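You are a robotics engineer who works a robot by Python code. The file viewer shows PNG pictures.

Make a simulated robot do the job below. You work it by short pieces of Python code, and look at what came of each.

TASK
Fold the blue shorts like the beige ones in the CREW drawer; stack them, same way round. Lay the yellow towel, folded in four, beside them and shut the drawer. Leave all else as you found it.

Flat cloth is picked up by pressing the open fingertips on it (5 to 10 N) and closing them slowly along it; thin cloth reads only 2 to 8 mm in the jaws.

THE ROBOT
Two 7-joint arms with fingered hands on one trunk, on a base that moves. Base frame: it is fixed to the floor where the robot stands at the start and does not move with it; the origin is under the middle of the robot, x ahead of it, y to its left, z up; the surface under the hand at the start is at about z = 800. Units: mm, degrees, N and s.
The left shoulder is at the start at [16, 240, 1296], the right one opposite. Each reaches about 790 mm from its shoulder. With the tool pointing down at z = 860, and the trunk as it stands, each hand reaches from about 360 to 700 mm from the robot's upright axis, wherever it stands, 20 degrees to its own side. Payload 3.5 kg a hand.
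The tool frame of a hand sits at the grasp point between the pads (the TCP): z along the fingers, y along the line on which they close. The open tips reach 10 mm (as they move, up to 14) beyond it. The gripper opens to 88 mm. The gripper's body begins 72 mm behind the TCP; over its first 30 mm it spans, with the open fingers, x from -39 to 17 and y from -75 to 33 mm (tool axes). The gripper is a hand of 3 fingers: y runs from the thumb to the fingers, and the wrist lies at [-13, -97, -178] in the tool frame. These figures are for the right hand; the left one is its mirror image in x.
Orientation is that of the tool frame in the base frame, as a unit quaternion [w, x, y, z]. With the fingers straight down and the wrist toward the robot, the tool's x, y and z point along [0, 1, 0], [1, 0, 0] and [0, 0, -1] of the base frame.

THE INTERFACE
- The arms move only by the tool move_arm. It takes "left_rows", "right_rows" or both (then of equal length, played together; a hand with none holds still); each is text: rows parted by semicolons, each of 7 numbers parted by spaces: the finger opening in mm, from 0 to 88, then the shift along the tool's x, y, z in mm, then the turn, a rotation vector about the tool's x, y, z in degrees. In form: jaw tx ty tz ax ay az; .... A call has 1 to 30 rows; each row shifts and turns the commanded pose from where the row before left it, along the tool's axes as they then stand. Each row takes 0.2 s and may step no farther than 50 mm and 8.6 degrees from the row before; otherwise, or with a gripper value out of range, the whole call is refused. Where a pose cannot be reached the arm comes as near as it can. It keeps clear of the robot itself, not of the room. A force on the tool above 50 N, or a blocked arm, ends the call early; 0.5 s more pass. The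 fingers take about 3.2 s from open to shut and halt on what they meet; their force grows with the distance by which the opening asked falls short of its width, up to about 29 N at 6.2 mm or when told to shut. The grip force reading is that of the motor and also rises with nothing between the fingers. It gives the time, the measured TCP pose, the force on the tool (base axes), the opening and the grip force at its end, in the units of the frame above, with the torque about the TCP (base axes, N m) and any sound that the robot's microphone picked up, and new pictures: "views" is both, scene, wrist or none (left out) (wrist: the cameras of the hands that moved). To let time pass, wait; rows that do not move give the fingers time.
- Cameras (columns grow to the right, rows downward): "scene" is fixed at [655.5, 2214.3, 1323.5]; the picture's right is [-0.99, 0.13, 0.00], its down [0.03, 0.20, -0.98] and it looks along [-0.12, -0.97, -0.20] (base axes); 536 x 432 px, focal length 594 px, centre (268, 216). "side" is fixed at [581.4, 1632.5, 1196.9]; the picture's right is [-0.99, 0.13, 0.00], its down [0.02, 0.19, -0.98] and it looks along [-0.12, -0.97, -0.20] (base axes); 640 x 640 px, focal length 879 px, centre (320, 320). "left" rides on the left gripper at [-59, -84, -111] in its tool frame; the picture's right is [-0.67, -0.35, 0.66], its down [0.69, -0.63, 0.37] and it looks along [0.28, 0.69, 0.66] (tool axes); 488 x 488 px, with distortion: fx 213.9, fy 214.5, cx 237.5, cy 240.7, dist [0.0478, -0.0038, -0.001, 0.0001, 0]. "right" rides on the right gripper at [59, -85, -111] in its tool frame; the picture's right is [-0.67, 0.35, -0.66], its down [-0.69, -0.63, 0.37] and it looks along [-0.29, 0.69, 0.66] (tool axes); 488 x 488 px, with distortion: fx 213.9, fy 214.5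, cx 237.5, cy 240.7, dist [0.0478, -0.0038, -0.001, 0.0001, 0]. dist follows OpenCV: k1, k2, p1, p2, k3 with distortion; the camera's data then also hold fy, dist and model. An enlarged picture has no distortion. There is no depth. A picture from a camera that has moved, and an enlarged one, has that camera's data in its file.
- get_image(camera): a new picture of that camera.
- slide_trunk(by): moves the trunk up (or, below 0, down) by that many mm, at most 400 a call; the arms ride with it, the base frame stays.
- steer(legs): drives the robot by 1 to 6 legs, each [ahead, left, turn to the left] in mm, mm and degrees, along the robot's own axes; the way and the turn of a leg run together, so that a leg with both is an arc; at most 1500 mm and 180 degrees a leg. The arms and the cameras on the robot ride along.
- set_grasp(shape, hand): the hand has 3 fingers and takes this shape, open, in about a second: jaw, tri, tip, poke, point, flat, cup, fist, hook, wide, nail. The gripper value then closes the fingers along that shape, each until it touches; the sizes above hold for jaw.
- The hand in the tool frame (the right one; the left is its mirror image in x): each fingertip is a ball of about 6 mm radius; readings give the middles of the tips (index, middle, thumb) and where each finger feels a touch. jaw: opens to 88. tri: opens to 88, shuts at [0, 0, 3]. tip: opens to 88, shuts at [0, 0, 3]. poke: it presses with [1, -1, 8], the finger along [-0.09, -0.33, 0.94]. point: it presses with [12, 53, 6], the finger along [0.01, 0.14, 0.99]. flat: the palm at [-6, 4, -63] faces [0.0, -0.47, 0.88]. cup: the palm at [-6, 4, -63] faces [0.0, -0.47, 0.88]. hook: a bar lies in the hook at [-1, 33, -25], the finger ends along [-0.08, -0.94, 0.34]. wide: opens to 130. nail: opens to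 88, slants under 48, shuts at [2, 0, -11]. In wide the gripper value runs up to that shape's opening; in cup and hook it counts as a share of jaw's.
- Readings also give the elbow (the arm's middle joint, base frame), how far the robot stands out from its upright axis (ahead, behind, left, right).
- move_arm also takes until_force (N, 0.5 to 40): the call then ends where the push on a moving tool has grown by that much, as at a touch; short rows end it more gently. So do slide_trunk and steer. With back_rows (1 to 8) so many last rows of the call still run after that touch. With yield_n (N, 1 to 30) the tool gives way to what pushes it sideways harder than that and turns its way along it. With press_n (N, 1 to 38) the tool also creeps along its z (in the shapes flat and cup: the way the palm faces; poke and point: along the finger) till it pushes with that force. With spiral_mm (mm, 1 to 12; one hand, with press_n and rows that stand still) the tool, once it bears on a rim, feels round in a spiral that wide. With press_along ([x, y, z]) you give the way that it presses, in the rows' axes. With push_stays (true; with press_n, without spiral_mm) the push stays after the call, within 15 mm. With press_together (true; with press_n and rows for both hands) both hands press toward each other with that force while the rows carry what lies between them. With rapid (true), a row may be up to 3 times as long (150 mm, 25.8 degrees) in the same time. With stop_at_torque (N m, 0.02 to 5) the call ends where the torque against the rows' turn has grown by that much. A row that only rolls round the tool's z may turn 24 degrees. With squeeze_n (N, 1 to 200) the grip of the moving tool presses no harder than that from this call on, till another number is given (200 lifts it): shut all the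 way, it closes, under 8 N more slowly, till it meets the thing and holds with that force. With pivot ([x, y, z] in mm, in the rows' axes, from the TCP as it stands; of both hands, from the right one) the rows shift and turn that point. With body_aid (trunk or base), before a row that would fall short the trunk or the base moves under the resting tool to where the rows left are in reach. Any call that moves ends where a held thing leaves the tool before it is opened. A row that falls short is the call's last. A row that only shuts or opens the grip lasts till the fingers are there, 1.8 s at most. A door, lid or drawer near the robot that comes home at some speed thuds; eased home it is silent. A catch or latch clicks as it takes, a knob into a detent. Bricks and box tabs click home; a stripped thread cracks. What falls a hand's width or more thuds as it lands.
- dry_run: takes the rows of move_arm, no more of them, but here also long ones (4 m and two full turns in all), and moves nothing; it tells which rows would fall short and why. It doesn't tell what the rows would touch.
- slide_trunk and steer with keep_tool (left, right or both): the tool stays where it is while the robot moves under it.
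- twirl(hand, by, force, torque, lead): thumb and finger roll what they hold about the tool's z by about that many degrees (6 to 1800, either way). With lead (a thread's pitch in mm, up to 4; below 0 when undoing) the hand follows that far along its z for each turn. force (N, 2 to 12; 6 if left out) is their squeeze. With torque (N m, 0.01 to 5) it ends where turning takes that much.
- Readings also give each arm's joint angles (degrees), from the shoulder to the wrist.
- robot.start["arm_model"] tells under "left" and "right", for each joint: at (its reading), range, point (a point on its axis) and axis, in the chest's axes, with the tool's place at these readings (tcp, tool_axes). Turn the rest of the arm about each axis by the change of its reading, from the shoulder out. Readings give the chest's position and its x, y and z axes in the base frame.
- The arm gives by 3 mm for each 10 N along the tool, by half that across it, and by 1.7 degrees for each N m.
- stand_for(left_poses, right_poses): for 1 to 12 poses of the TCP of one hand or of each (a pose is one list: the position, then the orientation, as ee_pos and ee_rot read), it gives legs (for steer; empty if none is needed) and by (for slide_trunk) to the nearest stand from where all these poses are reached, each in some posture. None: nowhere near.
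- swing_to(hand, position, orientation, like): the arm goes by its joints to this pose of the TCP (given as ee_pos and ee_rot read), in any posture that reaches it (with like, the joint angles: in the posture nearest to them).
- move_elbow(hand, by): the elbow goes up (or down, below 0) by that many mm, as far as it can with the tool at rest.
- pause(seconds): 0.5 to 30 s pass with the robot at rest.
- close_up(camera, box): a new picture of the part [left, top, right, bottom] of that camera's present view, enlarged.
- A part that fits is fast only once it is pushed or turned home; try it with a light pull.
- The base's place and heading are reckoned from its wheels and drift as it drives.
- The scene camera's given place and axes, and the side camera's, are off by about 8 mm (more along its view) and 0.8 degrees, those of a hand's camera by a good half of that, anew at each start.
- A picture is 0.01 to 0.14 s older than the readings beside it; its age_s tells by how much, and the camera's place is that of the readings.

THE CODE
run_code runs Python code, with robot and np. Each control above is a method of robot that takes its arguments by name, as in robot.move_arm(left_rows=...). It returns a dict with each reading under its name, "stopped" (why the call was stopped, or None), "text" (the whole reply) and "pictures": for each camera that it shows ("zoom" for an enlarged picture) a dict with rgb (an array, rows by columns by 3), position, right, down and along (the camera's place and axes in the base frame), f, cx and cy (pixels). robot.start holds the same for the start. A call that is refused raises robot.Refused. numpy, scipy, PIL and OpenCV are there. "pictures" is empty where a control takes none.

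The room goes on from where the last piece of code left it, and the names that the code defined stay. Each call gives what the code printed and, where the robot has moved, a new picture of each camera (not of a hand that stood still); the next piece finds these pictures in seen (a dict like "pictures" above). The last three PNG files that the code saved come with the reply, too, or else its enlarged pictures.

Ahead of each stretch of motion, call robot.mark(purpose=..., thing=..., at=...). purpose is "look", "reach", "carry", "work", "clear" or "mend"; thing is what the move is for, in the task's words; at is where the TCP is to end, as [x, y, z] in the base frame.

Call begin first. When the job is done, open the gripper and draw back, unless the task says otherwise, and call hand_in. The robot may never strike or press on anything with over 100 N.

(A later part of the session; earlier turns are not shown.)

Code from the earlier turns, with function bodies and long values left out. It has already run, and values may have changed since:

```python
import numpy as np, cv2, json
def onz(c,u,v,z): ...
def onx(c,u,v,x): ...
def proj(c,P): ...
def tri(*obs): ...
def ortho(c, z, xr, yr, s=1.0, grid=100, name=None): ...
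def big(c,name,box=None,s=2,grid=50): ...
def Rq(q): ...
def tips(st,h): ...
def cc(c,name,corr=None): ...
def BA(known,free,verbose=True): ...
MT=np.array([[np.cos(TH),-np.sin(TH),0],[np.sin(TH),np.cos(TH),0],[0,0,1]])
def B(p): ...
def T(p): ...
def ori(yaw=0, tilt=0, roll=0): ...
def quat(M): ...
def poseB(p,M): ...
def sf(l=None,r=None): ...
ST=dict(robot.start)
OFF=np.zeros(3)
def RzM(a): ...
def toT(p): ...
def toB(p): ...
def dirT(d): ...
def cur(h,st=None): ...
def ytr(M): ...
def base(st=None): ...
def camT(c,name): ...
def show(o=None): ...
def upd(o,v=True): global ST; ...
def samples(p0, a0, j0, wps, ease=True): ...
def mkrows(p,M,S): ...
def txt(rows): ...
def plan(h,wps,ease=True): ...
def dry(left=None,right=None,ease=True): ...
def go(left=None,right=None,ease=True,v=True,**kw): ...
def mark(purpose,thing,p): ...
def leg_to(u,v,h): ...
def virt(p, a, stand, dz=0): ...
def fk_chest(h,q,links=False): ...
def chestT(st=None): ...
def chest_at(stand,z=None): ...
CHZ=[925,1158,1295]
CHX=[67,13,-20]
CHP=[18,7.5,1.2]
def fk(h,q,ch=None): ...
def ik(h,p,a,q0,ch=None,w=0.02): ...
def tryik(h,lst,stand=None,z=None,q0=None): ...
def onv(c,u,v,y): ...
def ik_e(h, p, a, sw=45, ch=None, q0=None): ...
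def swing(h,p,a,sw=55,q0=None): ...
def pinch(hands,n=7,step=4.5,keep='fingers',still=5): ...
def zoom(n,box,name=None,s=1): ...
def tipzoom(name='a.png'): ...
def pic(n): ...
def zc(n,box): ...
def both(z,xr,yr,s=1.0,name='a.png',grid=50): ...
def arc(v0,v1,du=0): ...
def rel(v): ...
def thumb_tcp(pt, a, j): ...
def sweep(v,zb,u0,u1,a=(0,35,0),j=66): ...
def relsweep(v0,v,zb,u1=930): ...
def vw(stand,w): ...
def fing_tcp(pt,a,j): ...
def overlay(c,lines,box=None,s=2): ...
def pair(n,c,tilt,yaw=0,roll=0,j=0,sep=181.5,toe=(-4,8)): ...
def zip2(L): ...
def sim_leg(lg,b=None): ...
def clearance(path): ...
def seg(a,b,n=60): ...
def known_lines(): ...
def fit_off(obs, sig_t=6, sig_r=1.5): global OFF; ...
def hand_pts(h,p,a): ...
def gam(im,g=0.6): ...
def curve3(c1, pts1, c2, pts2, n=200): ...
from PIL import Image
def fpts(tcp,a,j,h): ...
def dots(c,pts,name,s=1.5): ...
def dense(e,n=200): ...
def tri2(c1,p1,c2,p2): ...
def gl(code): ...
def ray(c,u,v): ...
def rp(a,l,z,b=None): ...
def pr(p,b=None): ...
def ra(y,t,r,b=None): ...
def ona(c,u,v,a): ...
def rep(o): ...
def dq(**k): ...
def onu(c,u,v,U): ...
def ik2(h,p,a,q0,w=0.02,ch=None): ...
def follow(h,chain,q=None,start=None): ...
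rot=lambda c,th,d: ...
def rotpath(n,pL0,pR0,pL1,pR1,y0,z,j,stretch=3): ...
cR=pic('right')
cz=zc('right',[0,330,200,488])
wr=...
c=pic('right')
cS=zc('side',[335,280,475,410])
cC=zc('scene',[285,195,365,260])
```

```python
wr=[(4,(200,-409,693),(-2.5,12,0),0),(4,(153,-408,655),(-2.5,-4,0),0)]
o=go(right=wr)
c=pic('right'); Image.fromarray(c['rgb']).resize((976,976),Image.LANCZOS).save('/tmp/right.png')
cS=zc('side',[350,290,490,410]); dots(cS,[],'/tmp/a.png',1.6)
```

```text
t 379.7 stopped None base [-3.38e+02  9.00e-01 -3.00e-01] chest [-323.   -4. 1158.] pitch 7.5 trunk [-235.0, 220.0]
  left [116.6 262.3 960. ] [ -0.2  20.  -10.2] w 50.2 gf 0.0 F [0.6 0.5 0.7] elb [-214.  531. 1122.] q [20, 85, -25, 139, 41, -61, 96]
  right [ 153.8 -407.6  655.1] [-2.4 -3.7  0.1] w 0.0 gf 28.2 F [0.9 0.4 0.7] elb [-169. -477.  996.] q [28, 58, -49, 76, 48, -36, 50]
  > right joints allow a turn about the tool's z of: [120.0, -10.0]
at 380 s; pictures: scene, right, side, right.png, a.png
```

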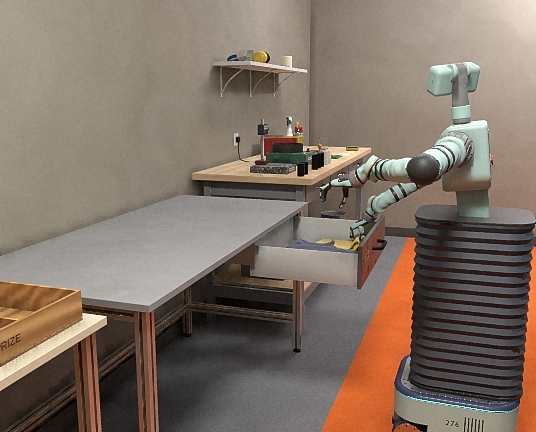

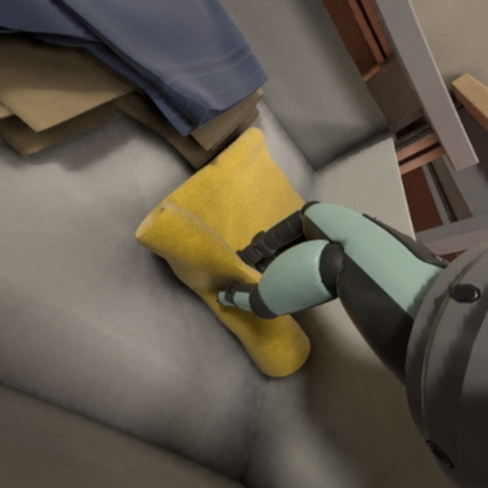

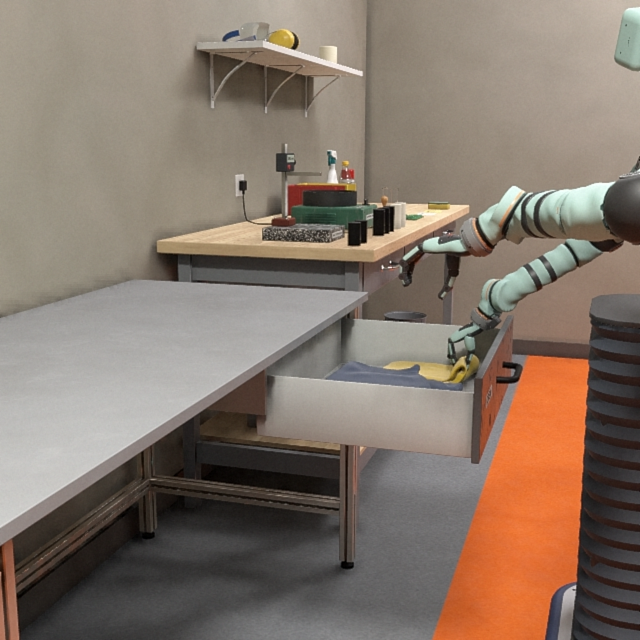

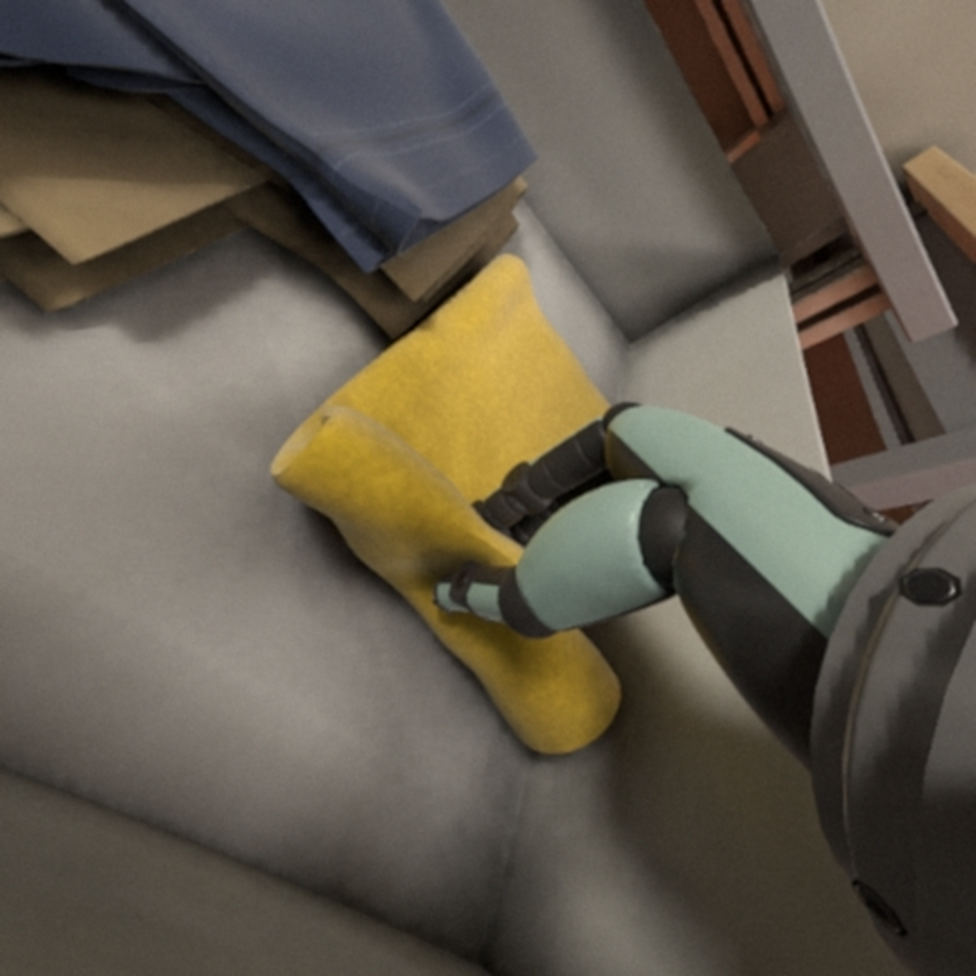

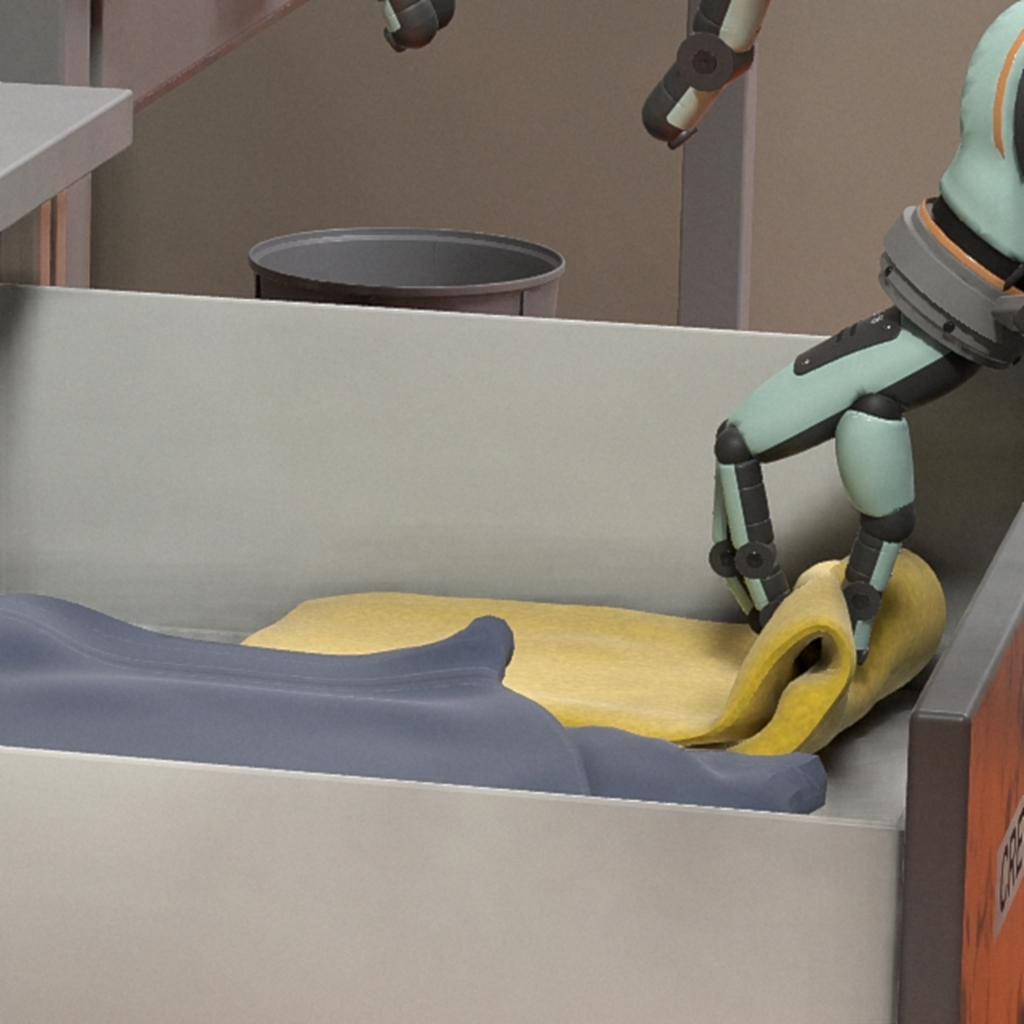

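```python
wr=[(3,(141,-408,659),(-2.5,-9,0),30),(4,(128,-408,668),(-2.5,-15,0),70),(5,(150,-395,800),(-2.5,-8,0),66)]
print(dq(right=wr))
for w in wr:
    hp=np.array(hand_pts('right',w[1],w[2])); print(np.round(hp[[0,5,6,7]]).tolist())
mark('clear','yellow towel',wr[-1][1])
o=go(right=wr)
c=pic('right'); Image.fromarray(c['rgb']).resize((976,976),Image.LANCZOS).save('/tmp/right.png')
cS=zc('side',[335,290,490,410]); dots(cS,[],'/tmp/a.png',1.6)
```

```text
OK
[[77.0, -444.0, 742.0], [90.0, -464.0, 803.0], [71.0, -463.0, 850.0], [77.0, -346.0, 782.0]]
[[73.0, -445.0, 757.0], [93.0, -465.0, 817.0], [78.0, -464.0, 865.0], [77.0, -347.0, 797.0]]
[[84.0, -431.0, 882.0], [97.0, -451.0, 943.0], [76.0, -450.0, 990.0], [84.0, -333.0, 922.0]]
t 382.6 stopped None base [-3.38e+02  9.00e-01 -3.00e-01] chest [-323.   -4. 1158.] pitch 7.5 trunk [-235.0, 220.0]
  left [116.5 262.2 960. ] [ -0.2  20.  -10.2] w 50.2 gf 0.0 F [0.7 0.4 0.8] elb [-214.  531. 1122.] q [20, 85, -24, 139, 41, -61, 96]
  right [ 149.7 -395.1  800.1] [-2.5 -8.2 -0.2] w 66.3 gf 0.0 F [ 0.2 -0.4 -1. ] elb [-167. -519. 1092.] q [36, 77, -49, 101, 69, -57, 60]
  > right joints allow a turn about the tool's z of: [80.0, -130.0]
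at 383 s; pictures: scene, right, side, right.png, a.png
```

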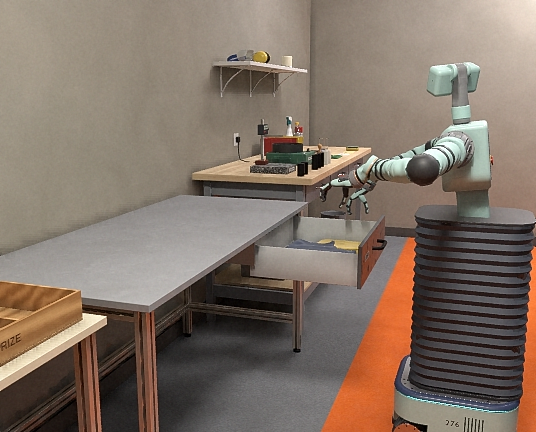

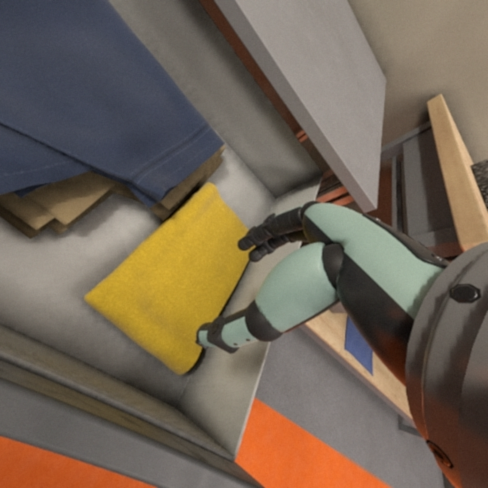

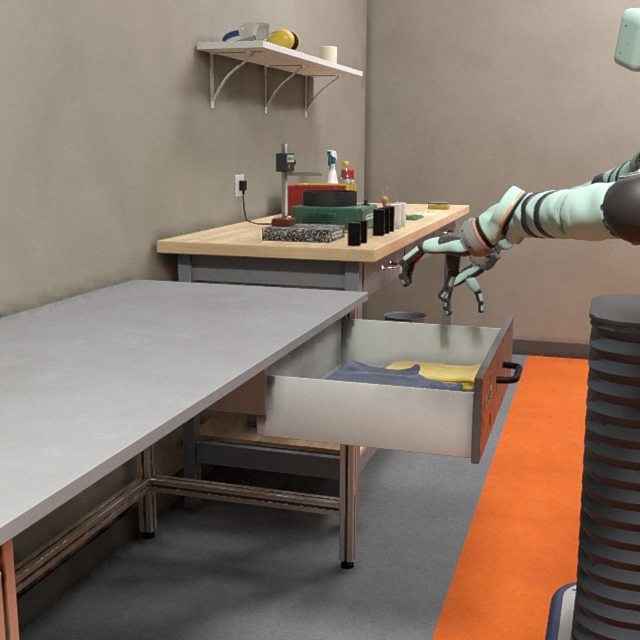

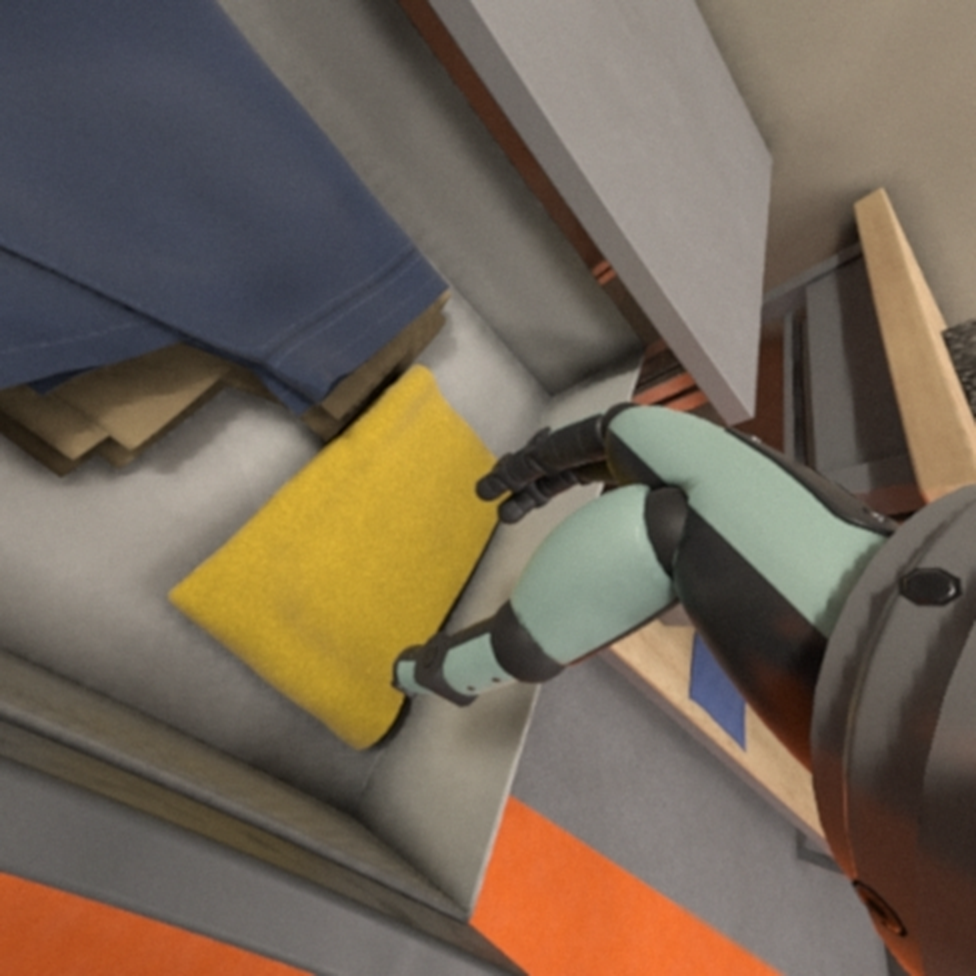

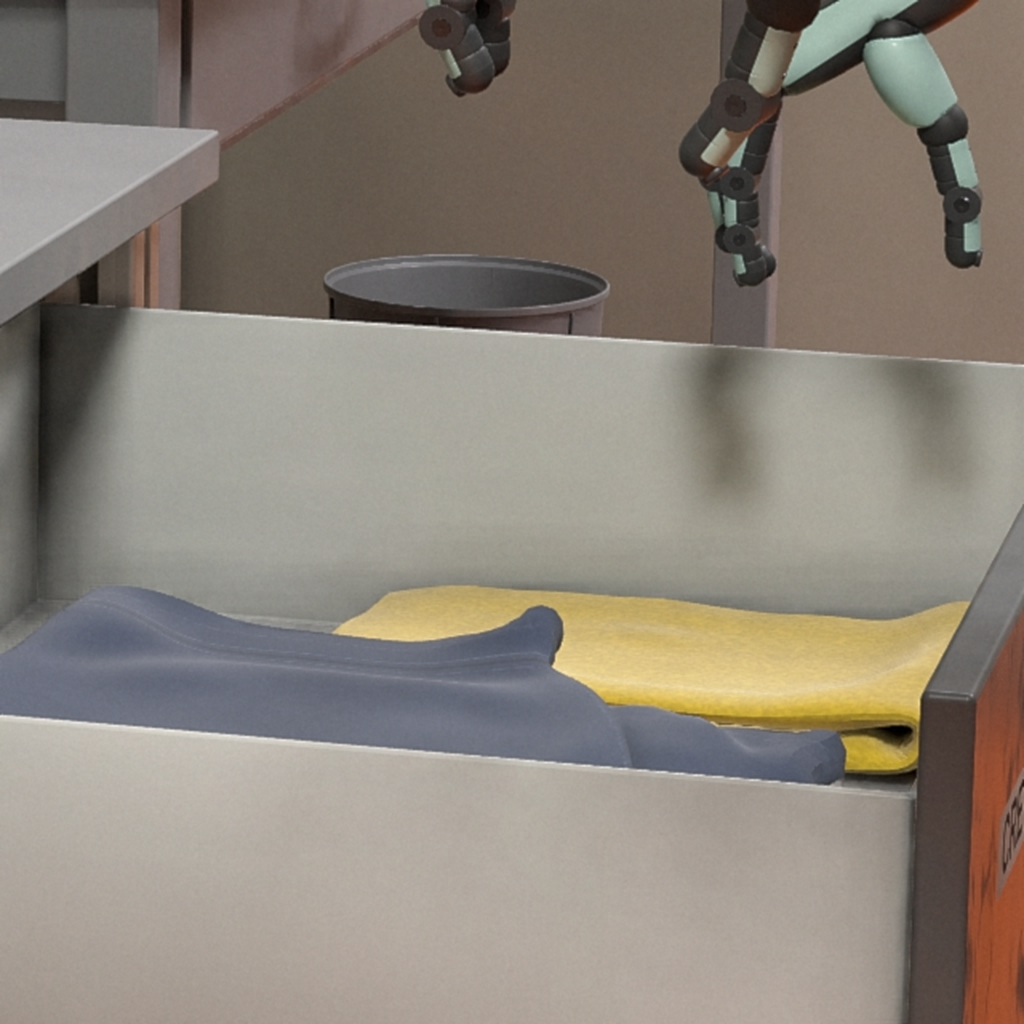

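```python
show()
import inspect
zc('side',[240,170,560,470])
zc('scene',[200,110,440,330])
```

```text
t 382.6 stopped None base [-3.38e+02  9.00e-01 -3.00e-01] chest [-323.   -4. 1158.] pitch 7.5 trunk [-235.0, 220.0]
  left [116.5 262.2 960. ] [ -0.2  20.  -10.2] w 50.2 gf 0.0 F [0.7 0.4 0.8] elb [-214.  531. 1122.] q [20, 85, -24, 139, 41, -61, 96]
  right [ 149.7 -395.1  800.1] [-2.5 -8.2 -0.2] w 66.3 gf 0.0 F [ 0.2 -0.4 -1. ] elb [-167. -519. 1092.] q [36, 77, -49, 101, 69, -57, 60]
  > right joints allow a turn about the tool's z of: [80.0, -130.0]
at 383 s; pictures: 602_zoom.png, 603_zoom.png
```

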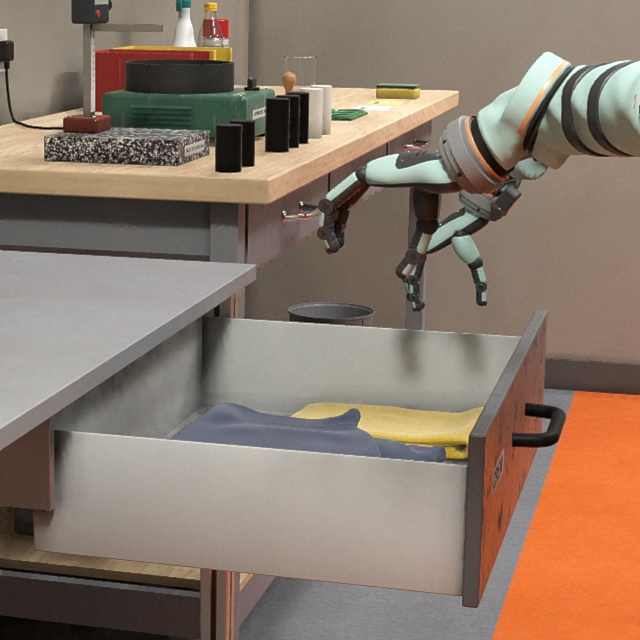

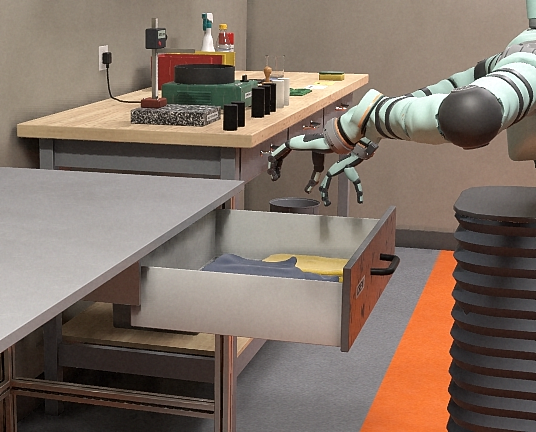

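```python
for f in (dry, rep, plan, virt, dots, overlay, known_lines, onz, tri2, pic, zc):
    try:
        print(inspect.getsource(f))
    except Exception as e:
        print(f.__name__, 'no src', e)
from PIL import Image
cr=pic('right'); cl=pic('left')
print(type(cr))
```

```text
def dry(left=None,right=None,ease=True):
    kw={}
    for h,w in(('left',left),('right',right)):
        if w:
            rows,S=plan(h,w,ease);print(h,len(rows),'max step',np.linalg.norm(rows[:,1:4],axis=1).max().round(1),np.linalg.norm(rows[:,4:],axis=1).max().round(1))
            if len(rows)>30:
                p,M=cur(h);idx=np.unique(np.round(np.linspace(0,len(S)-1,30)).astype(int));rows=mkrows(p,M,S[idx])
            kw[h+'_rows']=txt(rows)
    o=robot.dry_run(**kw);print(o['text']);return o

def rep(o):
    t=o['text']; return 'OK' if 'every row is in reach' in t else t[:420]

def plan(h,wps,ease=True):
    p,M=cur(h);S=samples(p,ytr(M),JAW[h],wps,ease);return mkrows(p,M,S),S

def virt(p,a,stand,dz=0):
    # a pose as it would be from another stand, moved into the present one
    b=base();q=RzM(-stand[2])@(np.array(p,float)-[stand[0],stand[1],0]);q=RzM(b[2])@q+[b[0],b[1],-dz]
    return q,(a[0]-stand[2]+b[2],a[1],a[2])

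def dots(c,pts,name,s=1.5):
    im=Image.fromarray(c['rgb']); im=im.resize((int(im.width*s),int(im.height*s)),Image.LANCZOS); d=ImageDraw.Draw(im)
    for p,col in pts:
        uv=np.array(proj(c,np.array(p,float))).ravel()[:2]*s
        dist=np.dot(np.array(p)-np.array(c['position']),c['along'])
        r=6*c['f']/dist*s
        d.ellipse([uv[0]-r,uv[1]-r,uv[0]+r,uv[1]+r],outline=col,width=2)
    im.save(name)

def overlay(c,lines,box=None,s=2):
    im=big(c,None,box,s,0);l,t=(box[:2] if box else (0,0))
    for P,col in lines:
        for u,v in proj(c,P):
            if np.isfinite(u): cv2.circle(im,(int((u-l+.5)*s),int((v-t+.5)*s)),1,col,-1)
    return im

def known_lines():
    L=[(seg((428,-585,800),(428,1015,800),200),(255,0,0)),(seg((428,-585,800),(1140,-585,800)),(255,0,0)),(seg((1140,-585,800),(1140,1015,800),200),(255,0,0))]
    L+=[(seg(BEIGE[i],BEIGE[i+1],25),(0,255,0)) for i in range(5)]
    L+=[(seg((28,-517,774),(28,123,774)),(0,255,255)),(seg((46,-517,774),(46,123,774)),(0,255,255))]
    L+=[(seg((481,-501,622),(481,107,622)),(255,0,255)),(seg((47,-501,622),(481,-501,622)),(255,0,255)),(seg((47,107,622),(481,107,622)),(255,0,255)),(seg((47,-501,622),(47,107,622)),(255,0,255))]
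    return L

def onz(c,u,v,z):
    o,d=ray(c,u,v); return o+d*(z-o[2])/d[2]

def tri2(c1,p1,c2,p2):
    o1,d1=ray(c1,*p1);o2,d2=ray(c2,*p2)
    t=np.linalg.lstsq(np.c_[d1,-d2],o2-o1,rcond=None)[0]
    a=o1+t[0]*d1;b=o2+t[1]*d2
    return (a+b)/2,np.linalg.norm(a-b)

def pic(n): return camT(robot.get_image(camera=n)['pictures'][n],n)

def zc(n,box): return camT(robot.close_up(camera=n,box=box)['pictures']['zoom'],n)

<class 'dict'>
at 383 s; pictures: none, as the robot has not moved
```

```python
Image.fromarray(overlay(cr,known_lines())).save('o_r.png')
Image.fromarray(overlay(cl,known_lines())).save('o_l.png')
cs=pic('side')
Image.fromarray(overlay(cs,known_lines(),box=[300,240,560,480],s=4)).save('o_s.png')
```

```text
at 383 s; pictures: o_r.png, o_l.png, o_s.png
```

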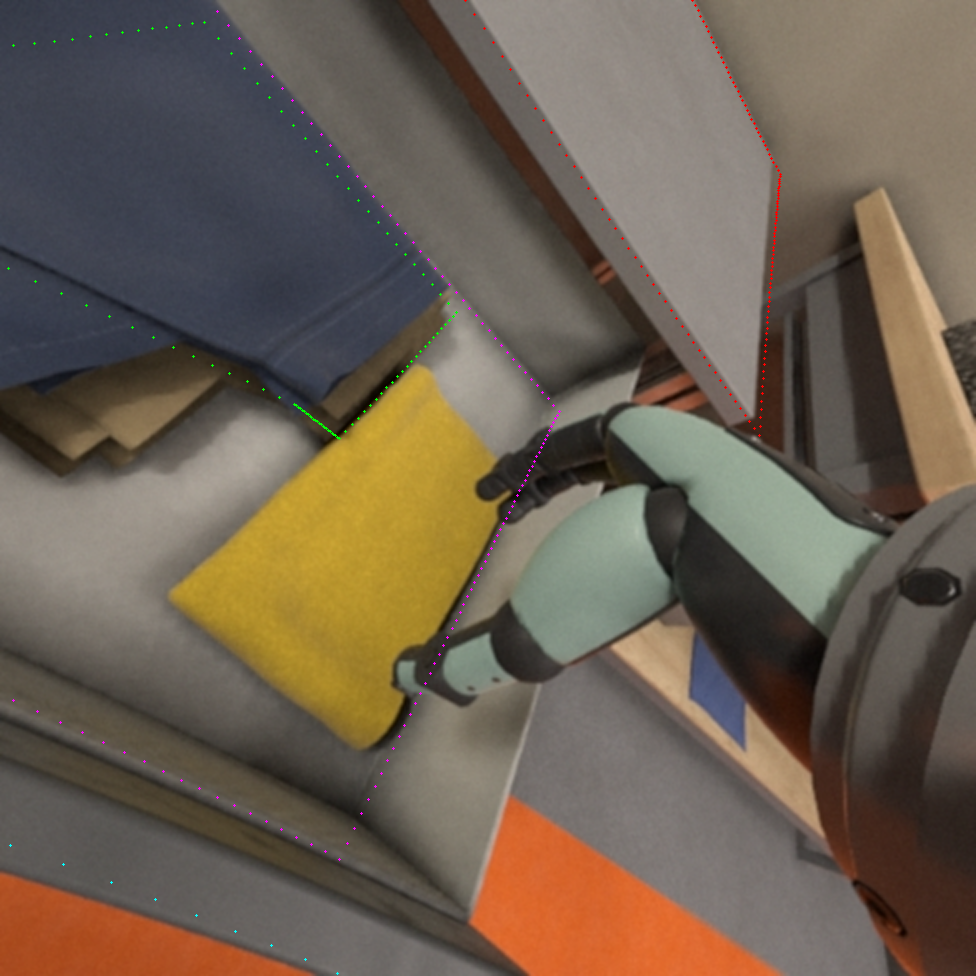

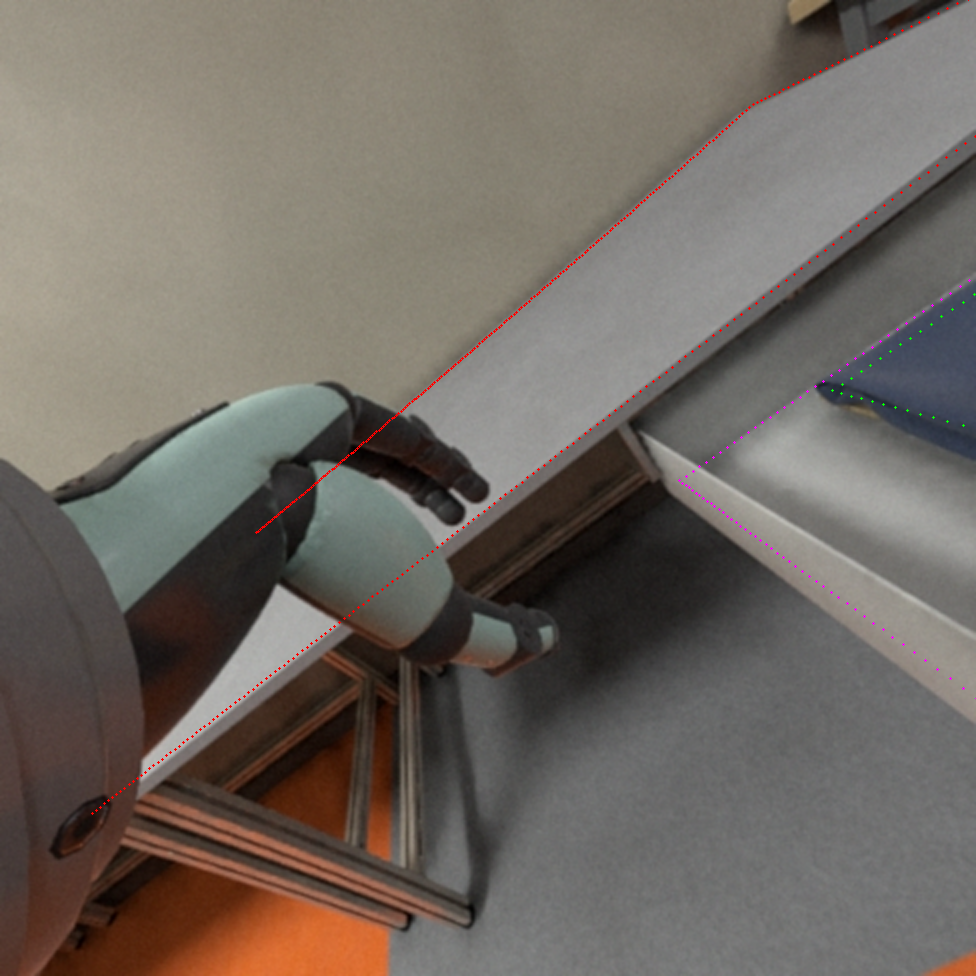

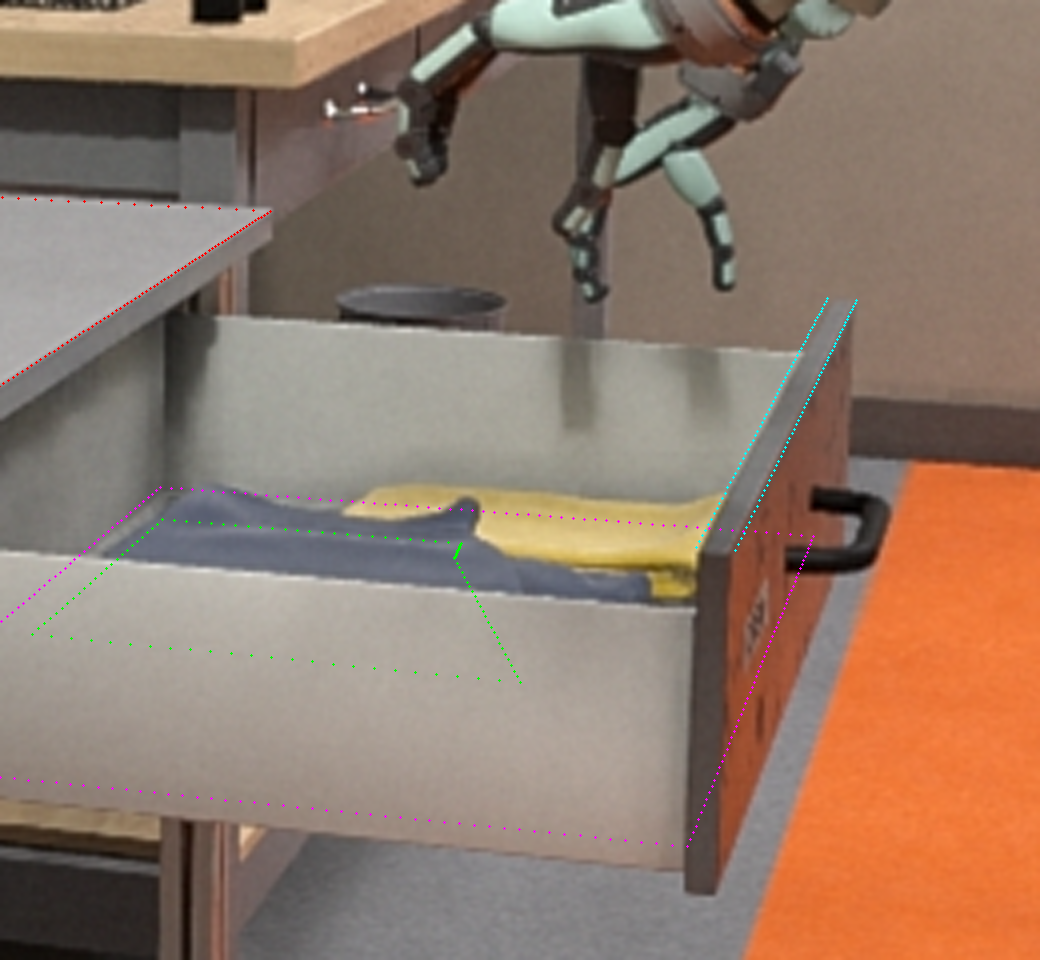

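```python
print('cam',np.round(cr['position']))
# panel top edges in right picture (overlay scale 2)
for nm,px in (('inner',(0,741)),('inner',(300,868)),('inner',(520,972)),('outer',(0,874)),('outer',(150,922)),('outer',(295,972))):
    print(nm,[np.round(onz(cr,px[0]/2-.5,px[1]/2-.5,z)) for z in (774,767)])
for nm,px in (('edge',(466,2)),('edge',(600,207)),('corner',(752,420))):
    print(nm,[np.round(onz(cr,px[0]/2-.5,px[1]/2-.5,z)) for z in (800,793)])
q=np.array(ST['right_joint angles'],float)
print(np.round(fk('right',q)[2]))
print([ (j['range']) for j in robot.start['arm_model']['right']['joints']] if 'joints' in robot.start['arm_model']['right'] else robot.start['arm_model']['right'])
```

```text
cam [  84. -331.  925.]
inner [array([  59., -327.,  774.]), array([  58., -327.,  767.])]
inner [array([  60., -405.,  774.]), array([  59., -409.,  767.])]
inner [array([  62., -497.,  774.]), array([  61., -505.,  767.])]
outer [array([  42., -346.,  774.]), array([  40., -346.,  767.])]
outer [array([  43., -378.,  774.]), array([  41., -380.,  767.])]
outer [array([  44., -418.,  774.]), array([  42., -422.,  767.])]
edge [array([ 427., -225.,  800.]), array([ 446., -219.,  793.])]
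edge [array([ 427., -358.,  800.]), array([ 446., -359.,  793.])]
corner [array([ 434., -572.,  800.]), array([ 454., -585.,  793.])]
[[-284. -175. 1154.]
 [-272. -241. 1156.]
 [-247. -326. 1140.]
 [-165. -516. 1092.]
 [ -78. -497. 1056.]
 [  79. -402.  992.]
 [ 105. -403.  944.]]
{'at': [-14.21, 75.82, -22.41, 111.32, 40.51, -36.23, 56.03], 'range': [[-66.0, 170.0], [-23.0, 147.0], [-147.0, 147.0], [2.0, 144.0], [-164.0, 164.0], [-164.0, 164.0], [-172.0, 172.0]], 'point': [[39.6, -170.7, 1.5], [34.7, -237.9, 2.2], [23.2, -325.1, -18.4], [19.8, -527.7, -83.2], [98.8, -518.9, -136.9], [255.7, -445.5, -225.2], [289.6, -445.6, -268.5]], 'axis': [[-0.0001, -0.9548, 0.2972], [-0.9694, 0.073, 0.2342], [-0.1278, -0.9652, -0.2281], [0.5632, -0.26, 0.7844], [0.807, 0.3773, -0.4544], [0.8744, -0.4824, 0.0517], [0.6175, -0.0018, -0.7866]], 'slides': [False, False, False, False, False, False, False], 'tcp': [356.0, -433.3, -401.2], 'tool_axes': [[-0.0014, 1.0, -0.0033], [0.9998, 0.0015, 0.0198], [0.0198, -0.0033, -0.9998]]}
at 383 s; pictures: none, as the robot has not moved
```

```python
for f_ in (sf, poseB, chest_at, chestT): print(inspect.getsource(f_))
P0=(4,-187,694);P1=(412,-187,697)
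for t in (25,35,45):
    o=robot.stand_for(right_poses=[poseB(P0,(0,t,0)) if poseB.__code__.co_argcount==2 else poseB(P0,0,t,0), poseB(P1,(0,t,0)) if poseB.__code__.co_argcount==2 else poseB(P1,0,t,0)])
    print(t,o['text'])
```

```text
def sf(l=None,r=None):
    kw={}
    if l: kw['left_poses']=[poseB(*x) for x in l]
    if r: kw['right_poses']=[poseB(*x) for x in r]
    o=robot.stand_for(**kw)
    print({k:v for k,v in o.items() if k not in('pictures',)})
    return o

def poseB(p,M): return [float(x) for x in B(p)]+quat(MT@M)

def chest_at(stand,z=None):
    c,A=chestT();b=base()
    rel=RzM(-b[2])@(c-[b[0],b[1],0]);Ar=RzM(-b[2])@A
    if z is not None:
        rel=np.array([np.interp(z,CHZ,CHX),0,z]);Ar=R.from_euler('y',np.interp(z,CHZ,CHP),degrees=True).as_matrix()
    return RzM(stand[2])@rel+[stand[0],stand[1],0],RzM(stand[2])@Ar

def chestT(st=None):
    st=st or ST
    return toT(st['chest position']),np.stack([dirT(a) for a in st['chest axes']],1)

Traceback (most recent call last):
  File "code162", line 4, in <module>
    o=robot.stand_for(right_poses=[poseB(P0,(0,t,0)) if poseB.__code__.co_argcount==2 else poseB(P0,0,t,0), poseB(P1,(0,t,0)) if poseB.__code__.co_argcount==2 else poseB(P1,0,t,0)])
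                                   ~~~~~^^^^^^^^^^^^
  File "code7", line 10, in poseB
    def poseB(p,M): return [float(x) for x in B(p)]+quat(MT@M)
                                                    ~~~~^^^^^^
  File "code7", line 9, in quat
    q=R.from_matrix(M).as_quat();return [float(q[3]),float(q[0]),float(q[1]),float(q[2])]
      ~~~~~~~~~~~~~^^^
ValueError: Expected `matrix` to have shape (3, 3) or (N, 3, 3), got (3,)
at 383 s; pictures: none, as the robot has not moved
```

```python
def pB(p,a): return [float(x) for x in toB(np.array(p,float))]+quat(MT@RzM(-OFF[2])@ori(*a))
for t in (25,35,45):
    o=robot.stand_for(right_poses=[pB(P0,(0,t,0)),pB(P1,(0,t,0))])
    print(t,o['text'])
print(CHZ,CHX,CHP)
b=base()
for z in (1158,1110,1060,1010):
    ch=chest_at(b,z); q=np.array(ST['right_joint angles'],float)
    print('chest',z,np.round(ch[0]))
    for p,a in (((60,-330,815-(1158-z)*0),(0,5,0)),((-20,-240,780),(0,22,0)),((-24,-187,734),(0,35,0)),(P0,(0,35,0)),((100,-187,695),(0,35,0)),((200,-187,695),(0,35,0)),((300,-187,695),(0,35,0)),((360,-187,695),(0,35,0)),(P1,(0,35,0))):
        q,e1,e2=ik2('right',np.array(p,float),a,q,ch=ch); print('  ',p,np.round(q),round(e1,1),round(e2,1),np.round(fk('right',q,ch)[2][3]))
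```

```text
25 legs: [[75.0, 0.0, 0.0]]
by: -100.0
35 legs: [[75.0, 0.0, 0.0]]
by: -100.0
45 legs: [[75.0, 0.0, 0.0]]
by: -100.0
[925, 1158, 1295] [67, 13, -20] [18, 7.5, 1.2]
chest 1158 [-3.250e+02  1.000e+00  1.158e+03]
   (60, -330, 815) [  8.  79. -33. 129.  35. -59.  85.] 0.0 0.0 [-248. -529. 1082.]
   (-20, -240, 780) [-11.  57. -42. 136. -17. -67.  98.] 0.0 0.0 [-338. -479.  980.]
   (-24, -187, 734) [ -8.  44. -55. 120. -50. -67. 115.] 0.0 0.0 [-345. -428.  927.]
   (4, -187, 694) [ -3.  40. -55. 109. -52. -63. 120.] 0.0 0.0 [-321. -413.  911.]
   (100, -187, 695) [  9.  37. -52. 100. -42. -58. 115.] 0.0 0.0 [-252. -400.  901.]
   (200, -187, 695) [ 24.  33. -51.  84. -37. -50. 113.] 0.0 0.0 [-176. -373.  905.]
   (300, -187, 695) [ 39.  25. -52.  58. -41. -38. 119.] 0.0 0.0 [-100. -323.  925.]
   (360, -187, 695) [ 54.  15. -61.  25. -59. -28. 145.] 0.1 0.0 [ -44. -251.  959.]
   (412, -187, 697) [ 62.  11. -79.  11. -53. -22. 157.] 33.9 1.9 [ -25. -217.  983.]
chest 1110 [-3.14e+02  1.00e+00  1.11e+03]
   (60, -330, 815) [ 13.  92. -33. 136.  39. -58.  93.] 0.0 0.0 [-229. -537. 1100.]
   (-20, -240, 780) [-33.  -5.  -2. 143.  28. -50.  -4.] 9.2 1.8 [-457. -198.  863.]
   (-24, -187, 734) [-41.  -6. -14. 130.  15. -13. -18.] 0.0 0.0 [-485. -184.  888.]
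   (4, -187, 694) [-33.  -6. -11. 120.  14. -10. -18.] 0.0 0.0 [-454. -189.  863.]
   (100, -187, 695) [-14. -11.  -3. 111.  14. -20. -15.] 0.0 0.0 [-365. -176.  823.]
   (200, -187, 695) [  6. -12.   6.  96.  11. -23. -13.] 0.0 0.0 [-267. -175.  809.]
   (300, -187, 695) [ 26.  -9.  15.  74.   7. -19. -11.] 0.0 0.0 [-165. -184.  825.]
   (360, -187, 695) [ 40.  -5.  20.  55.   4. -11. -11.] 0.0 0.0 [-100. -194.  855.]
   (412, -187, 697) [ 58.   2.  25.  23.   2.   5. -16.] 0.0 0.0 [ -24. -211.  921.]
chest 1060 [-3.02e+02  1.00e+00  1.06e+03]
   (60, -330, 815) [ 19. 108. -34. 143.  42. -52. 101.] 0.0 0.0 [-215. -526. 1133.]
   (-20, -240, 780) [-35.   1.  -0. 143.  36. -35. -11.] 40.5 11.5 [-469. -232.  827.]
   (-24, -187, 734) [-44.  -9. -16. 141.  21. -22. -22.] 0.0 0.0 [-488. -162.  858.]
   (4, -187, 694) [-36. -10. -12. 131.  21. -19. -23.] 0.0 0.0 [-459. -168.  830.]
   (100, -187, 695) [-15. -17.  -2. 123.  18. -31. -18.] 0.0 0.0 [-364. -149.  782.]
   (200, -187, 695) [  7. -17.   8. 109.  14. -35. -14.] 0.0 0.0 [-264. -151.  763.]
   (300, -187, 695) [ 27. -13.  17.  88.  10. -32. -11.] 0.0 0.0 [-166. -165.  773.]
   (360, -187, 695) [ 39.  -9.  21.  72.   6. -26.  -9.] 0.0 0.0 [-108. -177.  795.]
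   (412, -187, 697) [ 51.  -4.  25.  53.   2. -18.  -9.] 0.0 0.0 [ -53. -190.  830.]
chest 1010 [-2.91e+02  1.00e+00  1.01e+03]
   (60, -330, 815) [  1. 146. -20. 143.  11. -26. 144.] 7.2 2.3 [-171. -414. 1234.]
   (-20, -240, 780) [-65. 125.  14. 143. -37. -72. 171.] 60.8 19.4 [-146. -501. 1089.]
   (-24, -187, 734) [-65. 146.  21. 143. -16. -82. 171.] 66.6 23.6 [ -55. -436. 1091.]
   (4, -187, 694) [-65. 146.  24. 143.  -8. -81. 171.] 55.4 22.0 [ -54. -435. 1091.]
   (100, -187, 695) [-65. 146.  36. 137.   5. -78. 164.] 50.6 15.6 [ -50. -430. 1094.]
   (200, -187, 695) [-65. 146.  43. 123.   4. -59. 156.] 64.8 15.1 [ -49. -427. 1096.]
   (300, -187, 695) [-65. 146.  48. 109.   2. -43. 150.] 102.8 15.4 [ -48. -426. 1097.]
   (360, -187, 695) [-65. 146.  50. 103.   1. -35. 147.] 135.9 15.0 [ -48. -425. 1098.]
   (412, -187, 697) [-65. 146.  52.  98.  -0. -31. 145.] 167.8 14.2 [ -47. -425. 1099.]
at 383 s; pictures: scene, side
```

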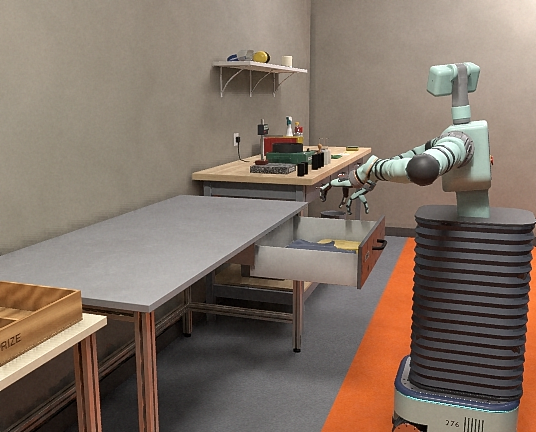

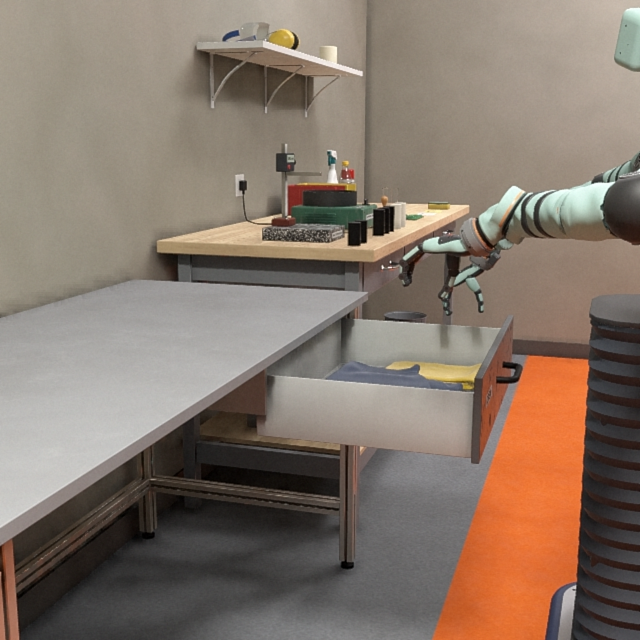

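```python
opts={
'A':[(4,(60,-325,812),(0,4,0),48),(4,(-18,-250,785),(0,20,0),38),(4,(-22,-192,735),(0,33,0),38),(4,(4,-187,694),(0,35,0),38)],
'B':[(4,(60,-325,812),(0,2,0),48),(4,(-10,-250,785),(0,14,0),38),(4,(-14,-192,738),(0,25,0),38),(4,(3,-187,696),(0,27,0),38)],
'C':[(4,(60,-335,812),(0,2,0),48),(4,(-8,-270,782),(0,14,0),38),(4,(-14,-205,738),(0,27,0),38),(4,(3,-190,696),(0,32,0),38)],
}
for k,w in opts.items(): print(k,dq(right=w))
# clearance of finger points to the panel (u 42..60, top 772) along the path
def fingerpts(j):
    y=j/2+6
    return np.array([[0,y+6,3],[0,y,9],[0,y+14,-20],[0,y+20,-45],[0,-y,9],[0,-y-6,3],[0,-y+6,3],[0,33,-72]],float)
for k,w in opts.items():
    S=plan('right',w)[1]; out=[]
    for s in S:
        P=fingerpts(s[6])@ori(*s[3:6]).T+s[:3]
        du=np.maximum(np.maximum(42-P[:,0],P[:,0]-60),0); dz=np.maximum(P[:,2]-774,0)
        out.append(np.hypot(du,dz).min())
    print(k,np.round(out))
print(ST['text'][-900:])
```

```text
A OK
B OK
C OK
A [44. 30. 27. 29. 31. 26. 30. 35. 34. 34. 36. 36. 33. 25. 16. 11.]
B [43. 30. 28. 30. 30. 24. 23. 26. 24. 25. 26. 27. 24. 19. 13. 10.]
C [43. 30. 28. 30. 30. 22. 20. 23. 22. 24. 26. 27. 25. 20. 14. 11.]
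fingertips: [[-5.0, 31.0, 3.6], [9.0, 30.7, 3.0], [0.0, -31.2, 3.5]]
left_joint angles: [19.5, 84.9, -24.5, 139.1, 40.7, -60.7, 96.4]
left_elbow: [34.0, 578.0, 1122.0]
right_ee_pos: [-47.1, -413.2, 800.1]
right_ee_rot: [-0.061, 0.858, 0.509, -0.038]
right_contact_force: [0.0, -0.4, -1.0]
right_wrist_torque: [0.23, 0.33, -0.01]
right_gripper_width: 66.3
right_grip_force: 0.0
right_shape: jaw
right_fingertips: [[5.2, 39.0, 3.5], [-8.7, 38.9, 3.3], [-0.4, -40.0, 3.3]]
right_joint angles: [35.8, 76.6, -48.9, 100.6, 69.2, -56.6, 59.5]
right_elbow: [-386.0, -385.0, 1092.0]
right joints allow a turn about the tool's z of: [80.0, -130.0]
trunk travel left (down, up): [-235.0, 220.0]
robot x, y, heading: [-310.6, 157.1, -26.4]
stands out: [550.0, 260.0, 600.0, 580.0]
chest position: [-298.9, 146.2, 1157.7]
chest axes: [[0.8884, -0.44, -0.1311], [0.4438, 0.8961, 0.0001], [0.1174, -0.0583, 0.9914]]
at 383 s; pictures: scene, side
```

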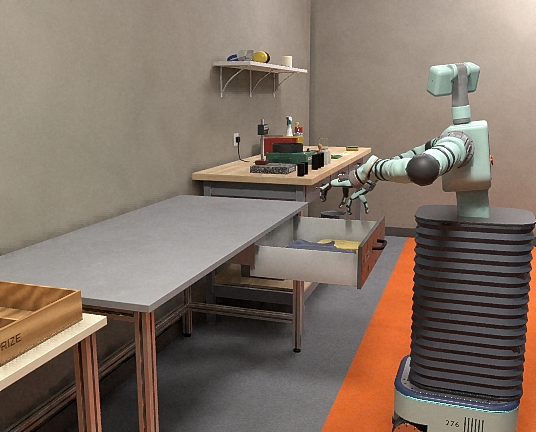

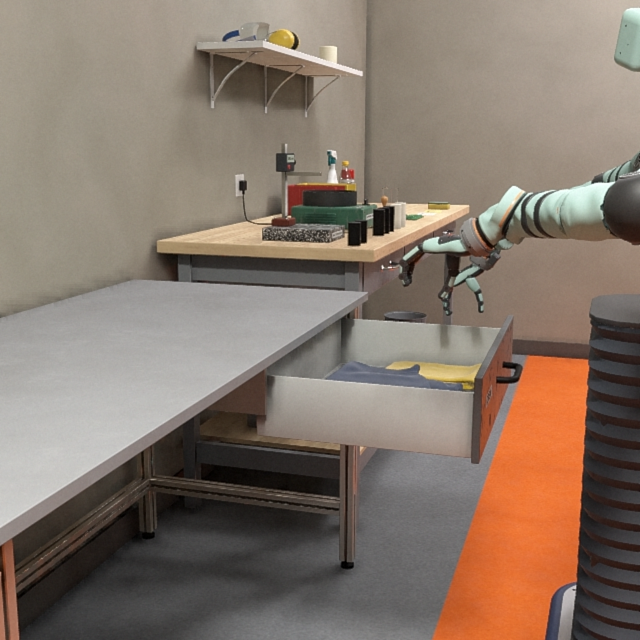

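```python
z1=zc('right',[0,0,300,300])
z2=zc('side',[310,335,500,405])
z3=zc('left',[340,110,488,290])
```

```text
at 383 s; pictures: 615_zoom.png, 616_zoom.png, 617_zoom.png
```

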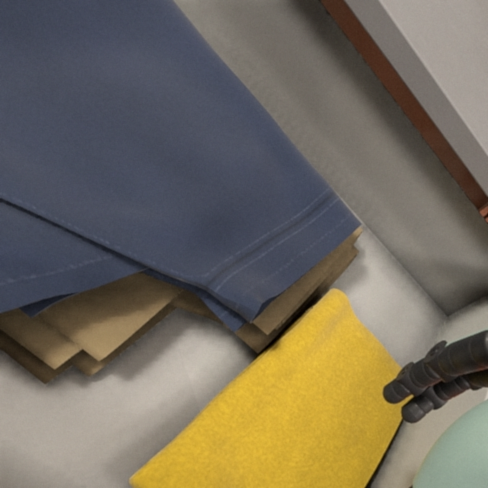

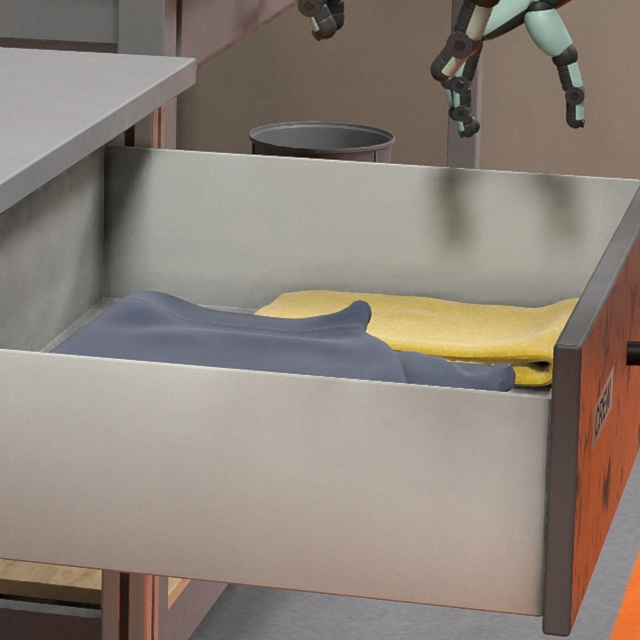

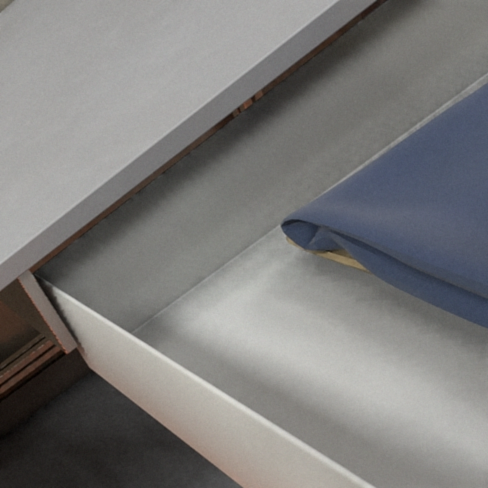

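```python
mark('reach','CREW drawer handle',np.array([4,-187,694.]))
o=go(right=opts['A'][:3])
cr=pic('right')
Image.fromarray(overlay(cr,[(seg((3,-260,701),(3,-115,701),40),(0,255,0)),(seg((42,-508,771),(42,132,771),100),(0,255,255))])).save('o_r.png')
zc('side',[420,270,600,450])
```

```text
t 385.9 stopped None base [-3.38e+02  9.00e-01 -3.00e-01] chest [-324.   -3. 1158.] pitch 7.5 trunk [-235.0, 220.0]
  left [116.4 262.7 959.8] [ -0.2  20.  -10.2] w 50.2 gf 0.0 F [1.2 0.5 0.7] elb [-213.  530. 1121.] q [20, 85, -25, 139, 41, -61, 96]
  right [ -21.  -191.6  735.1] [-0.1 33.1  0.4] w 37.3 gf 0.1 F [ 2.1  0.2 -2.2] elb [-332. -442.  929.] q [-6, 46, -57, 122, -44, -69, 114]
  > right joints allow a turn about the tool's z of: [70.0, -320.0]
at 386 s; pictures: scene, right, side, o_r.png
```

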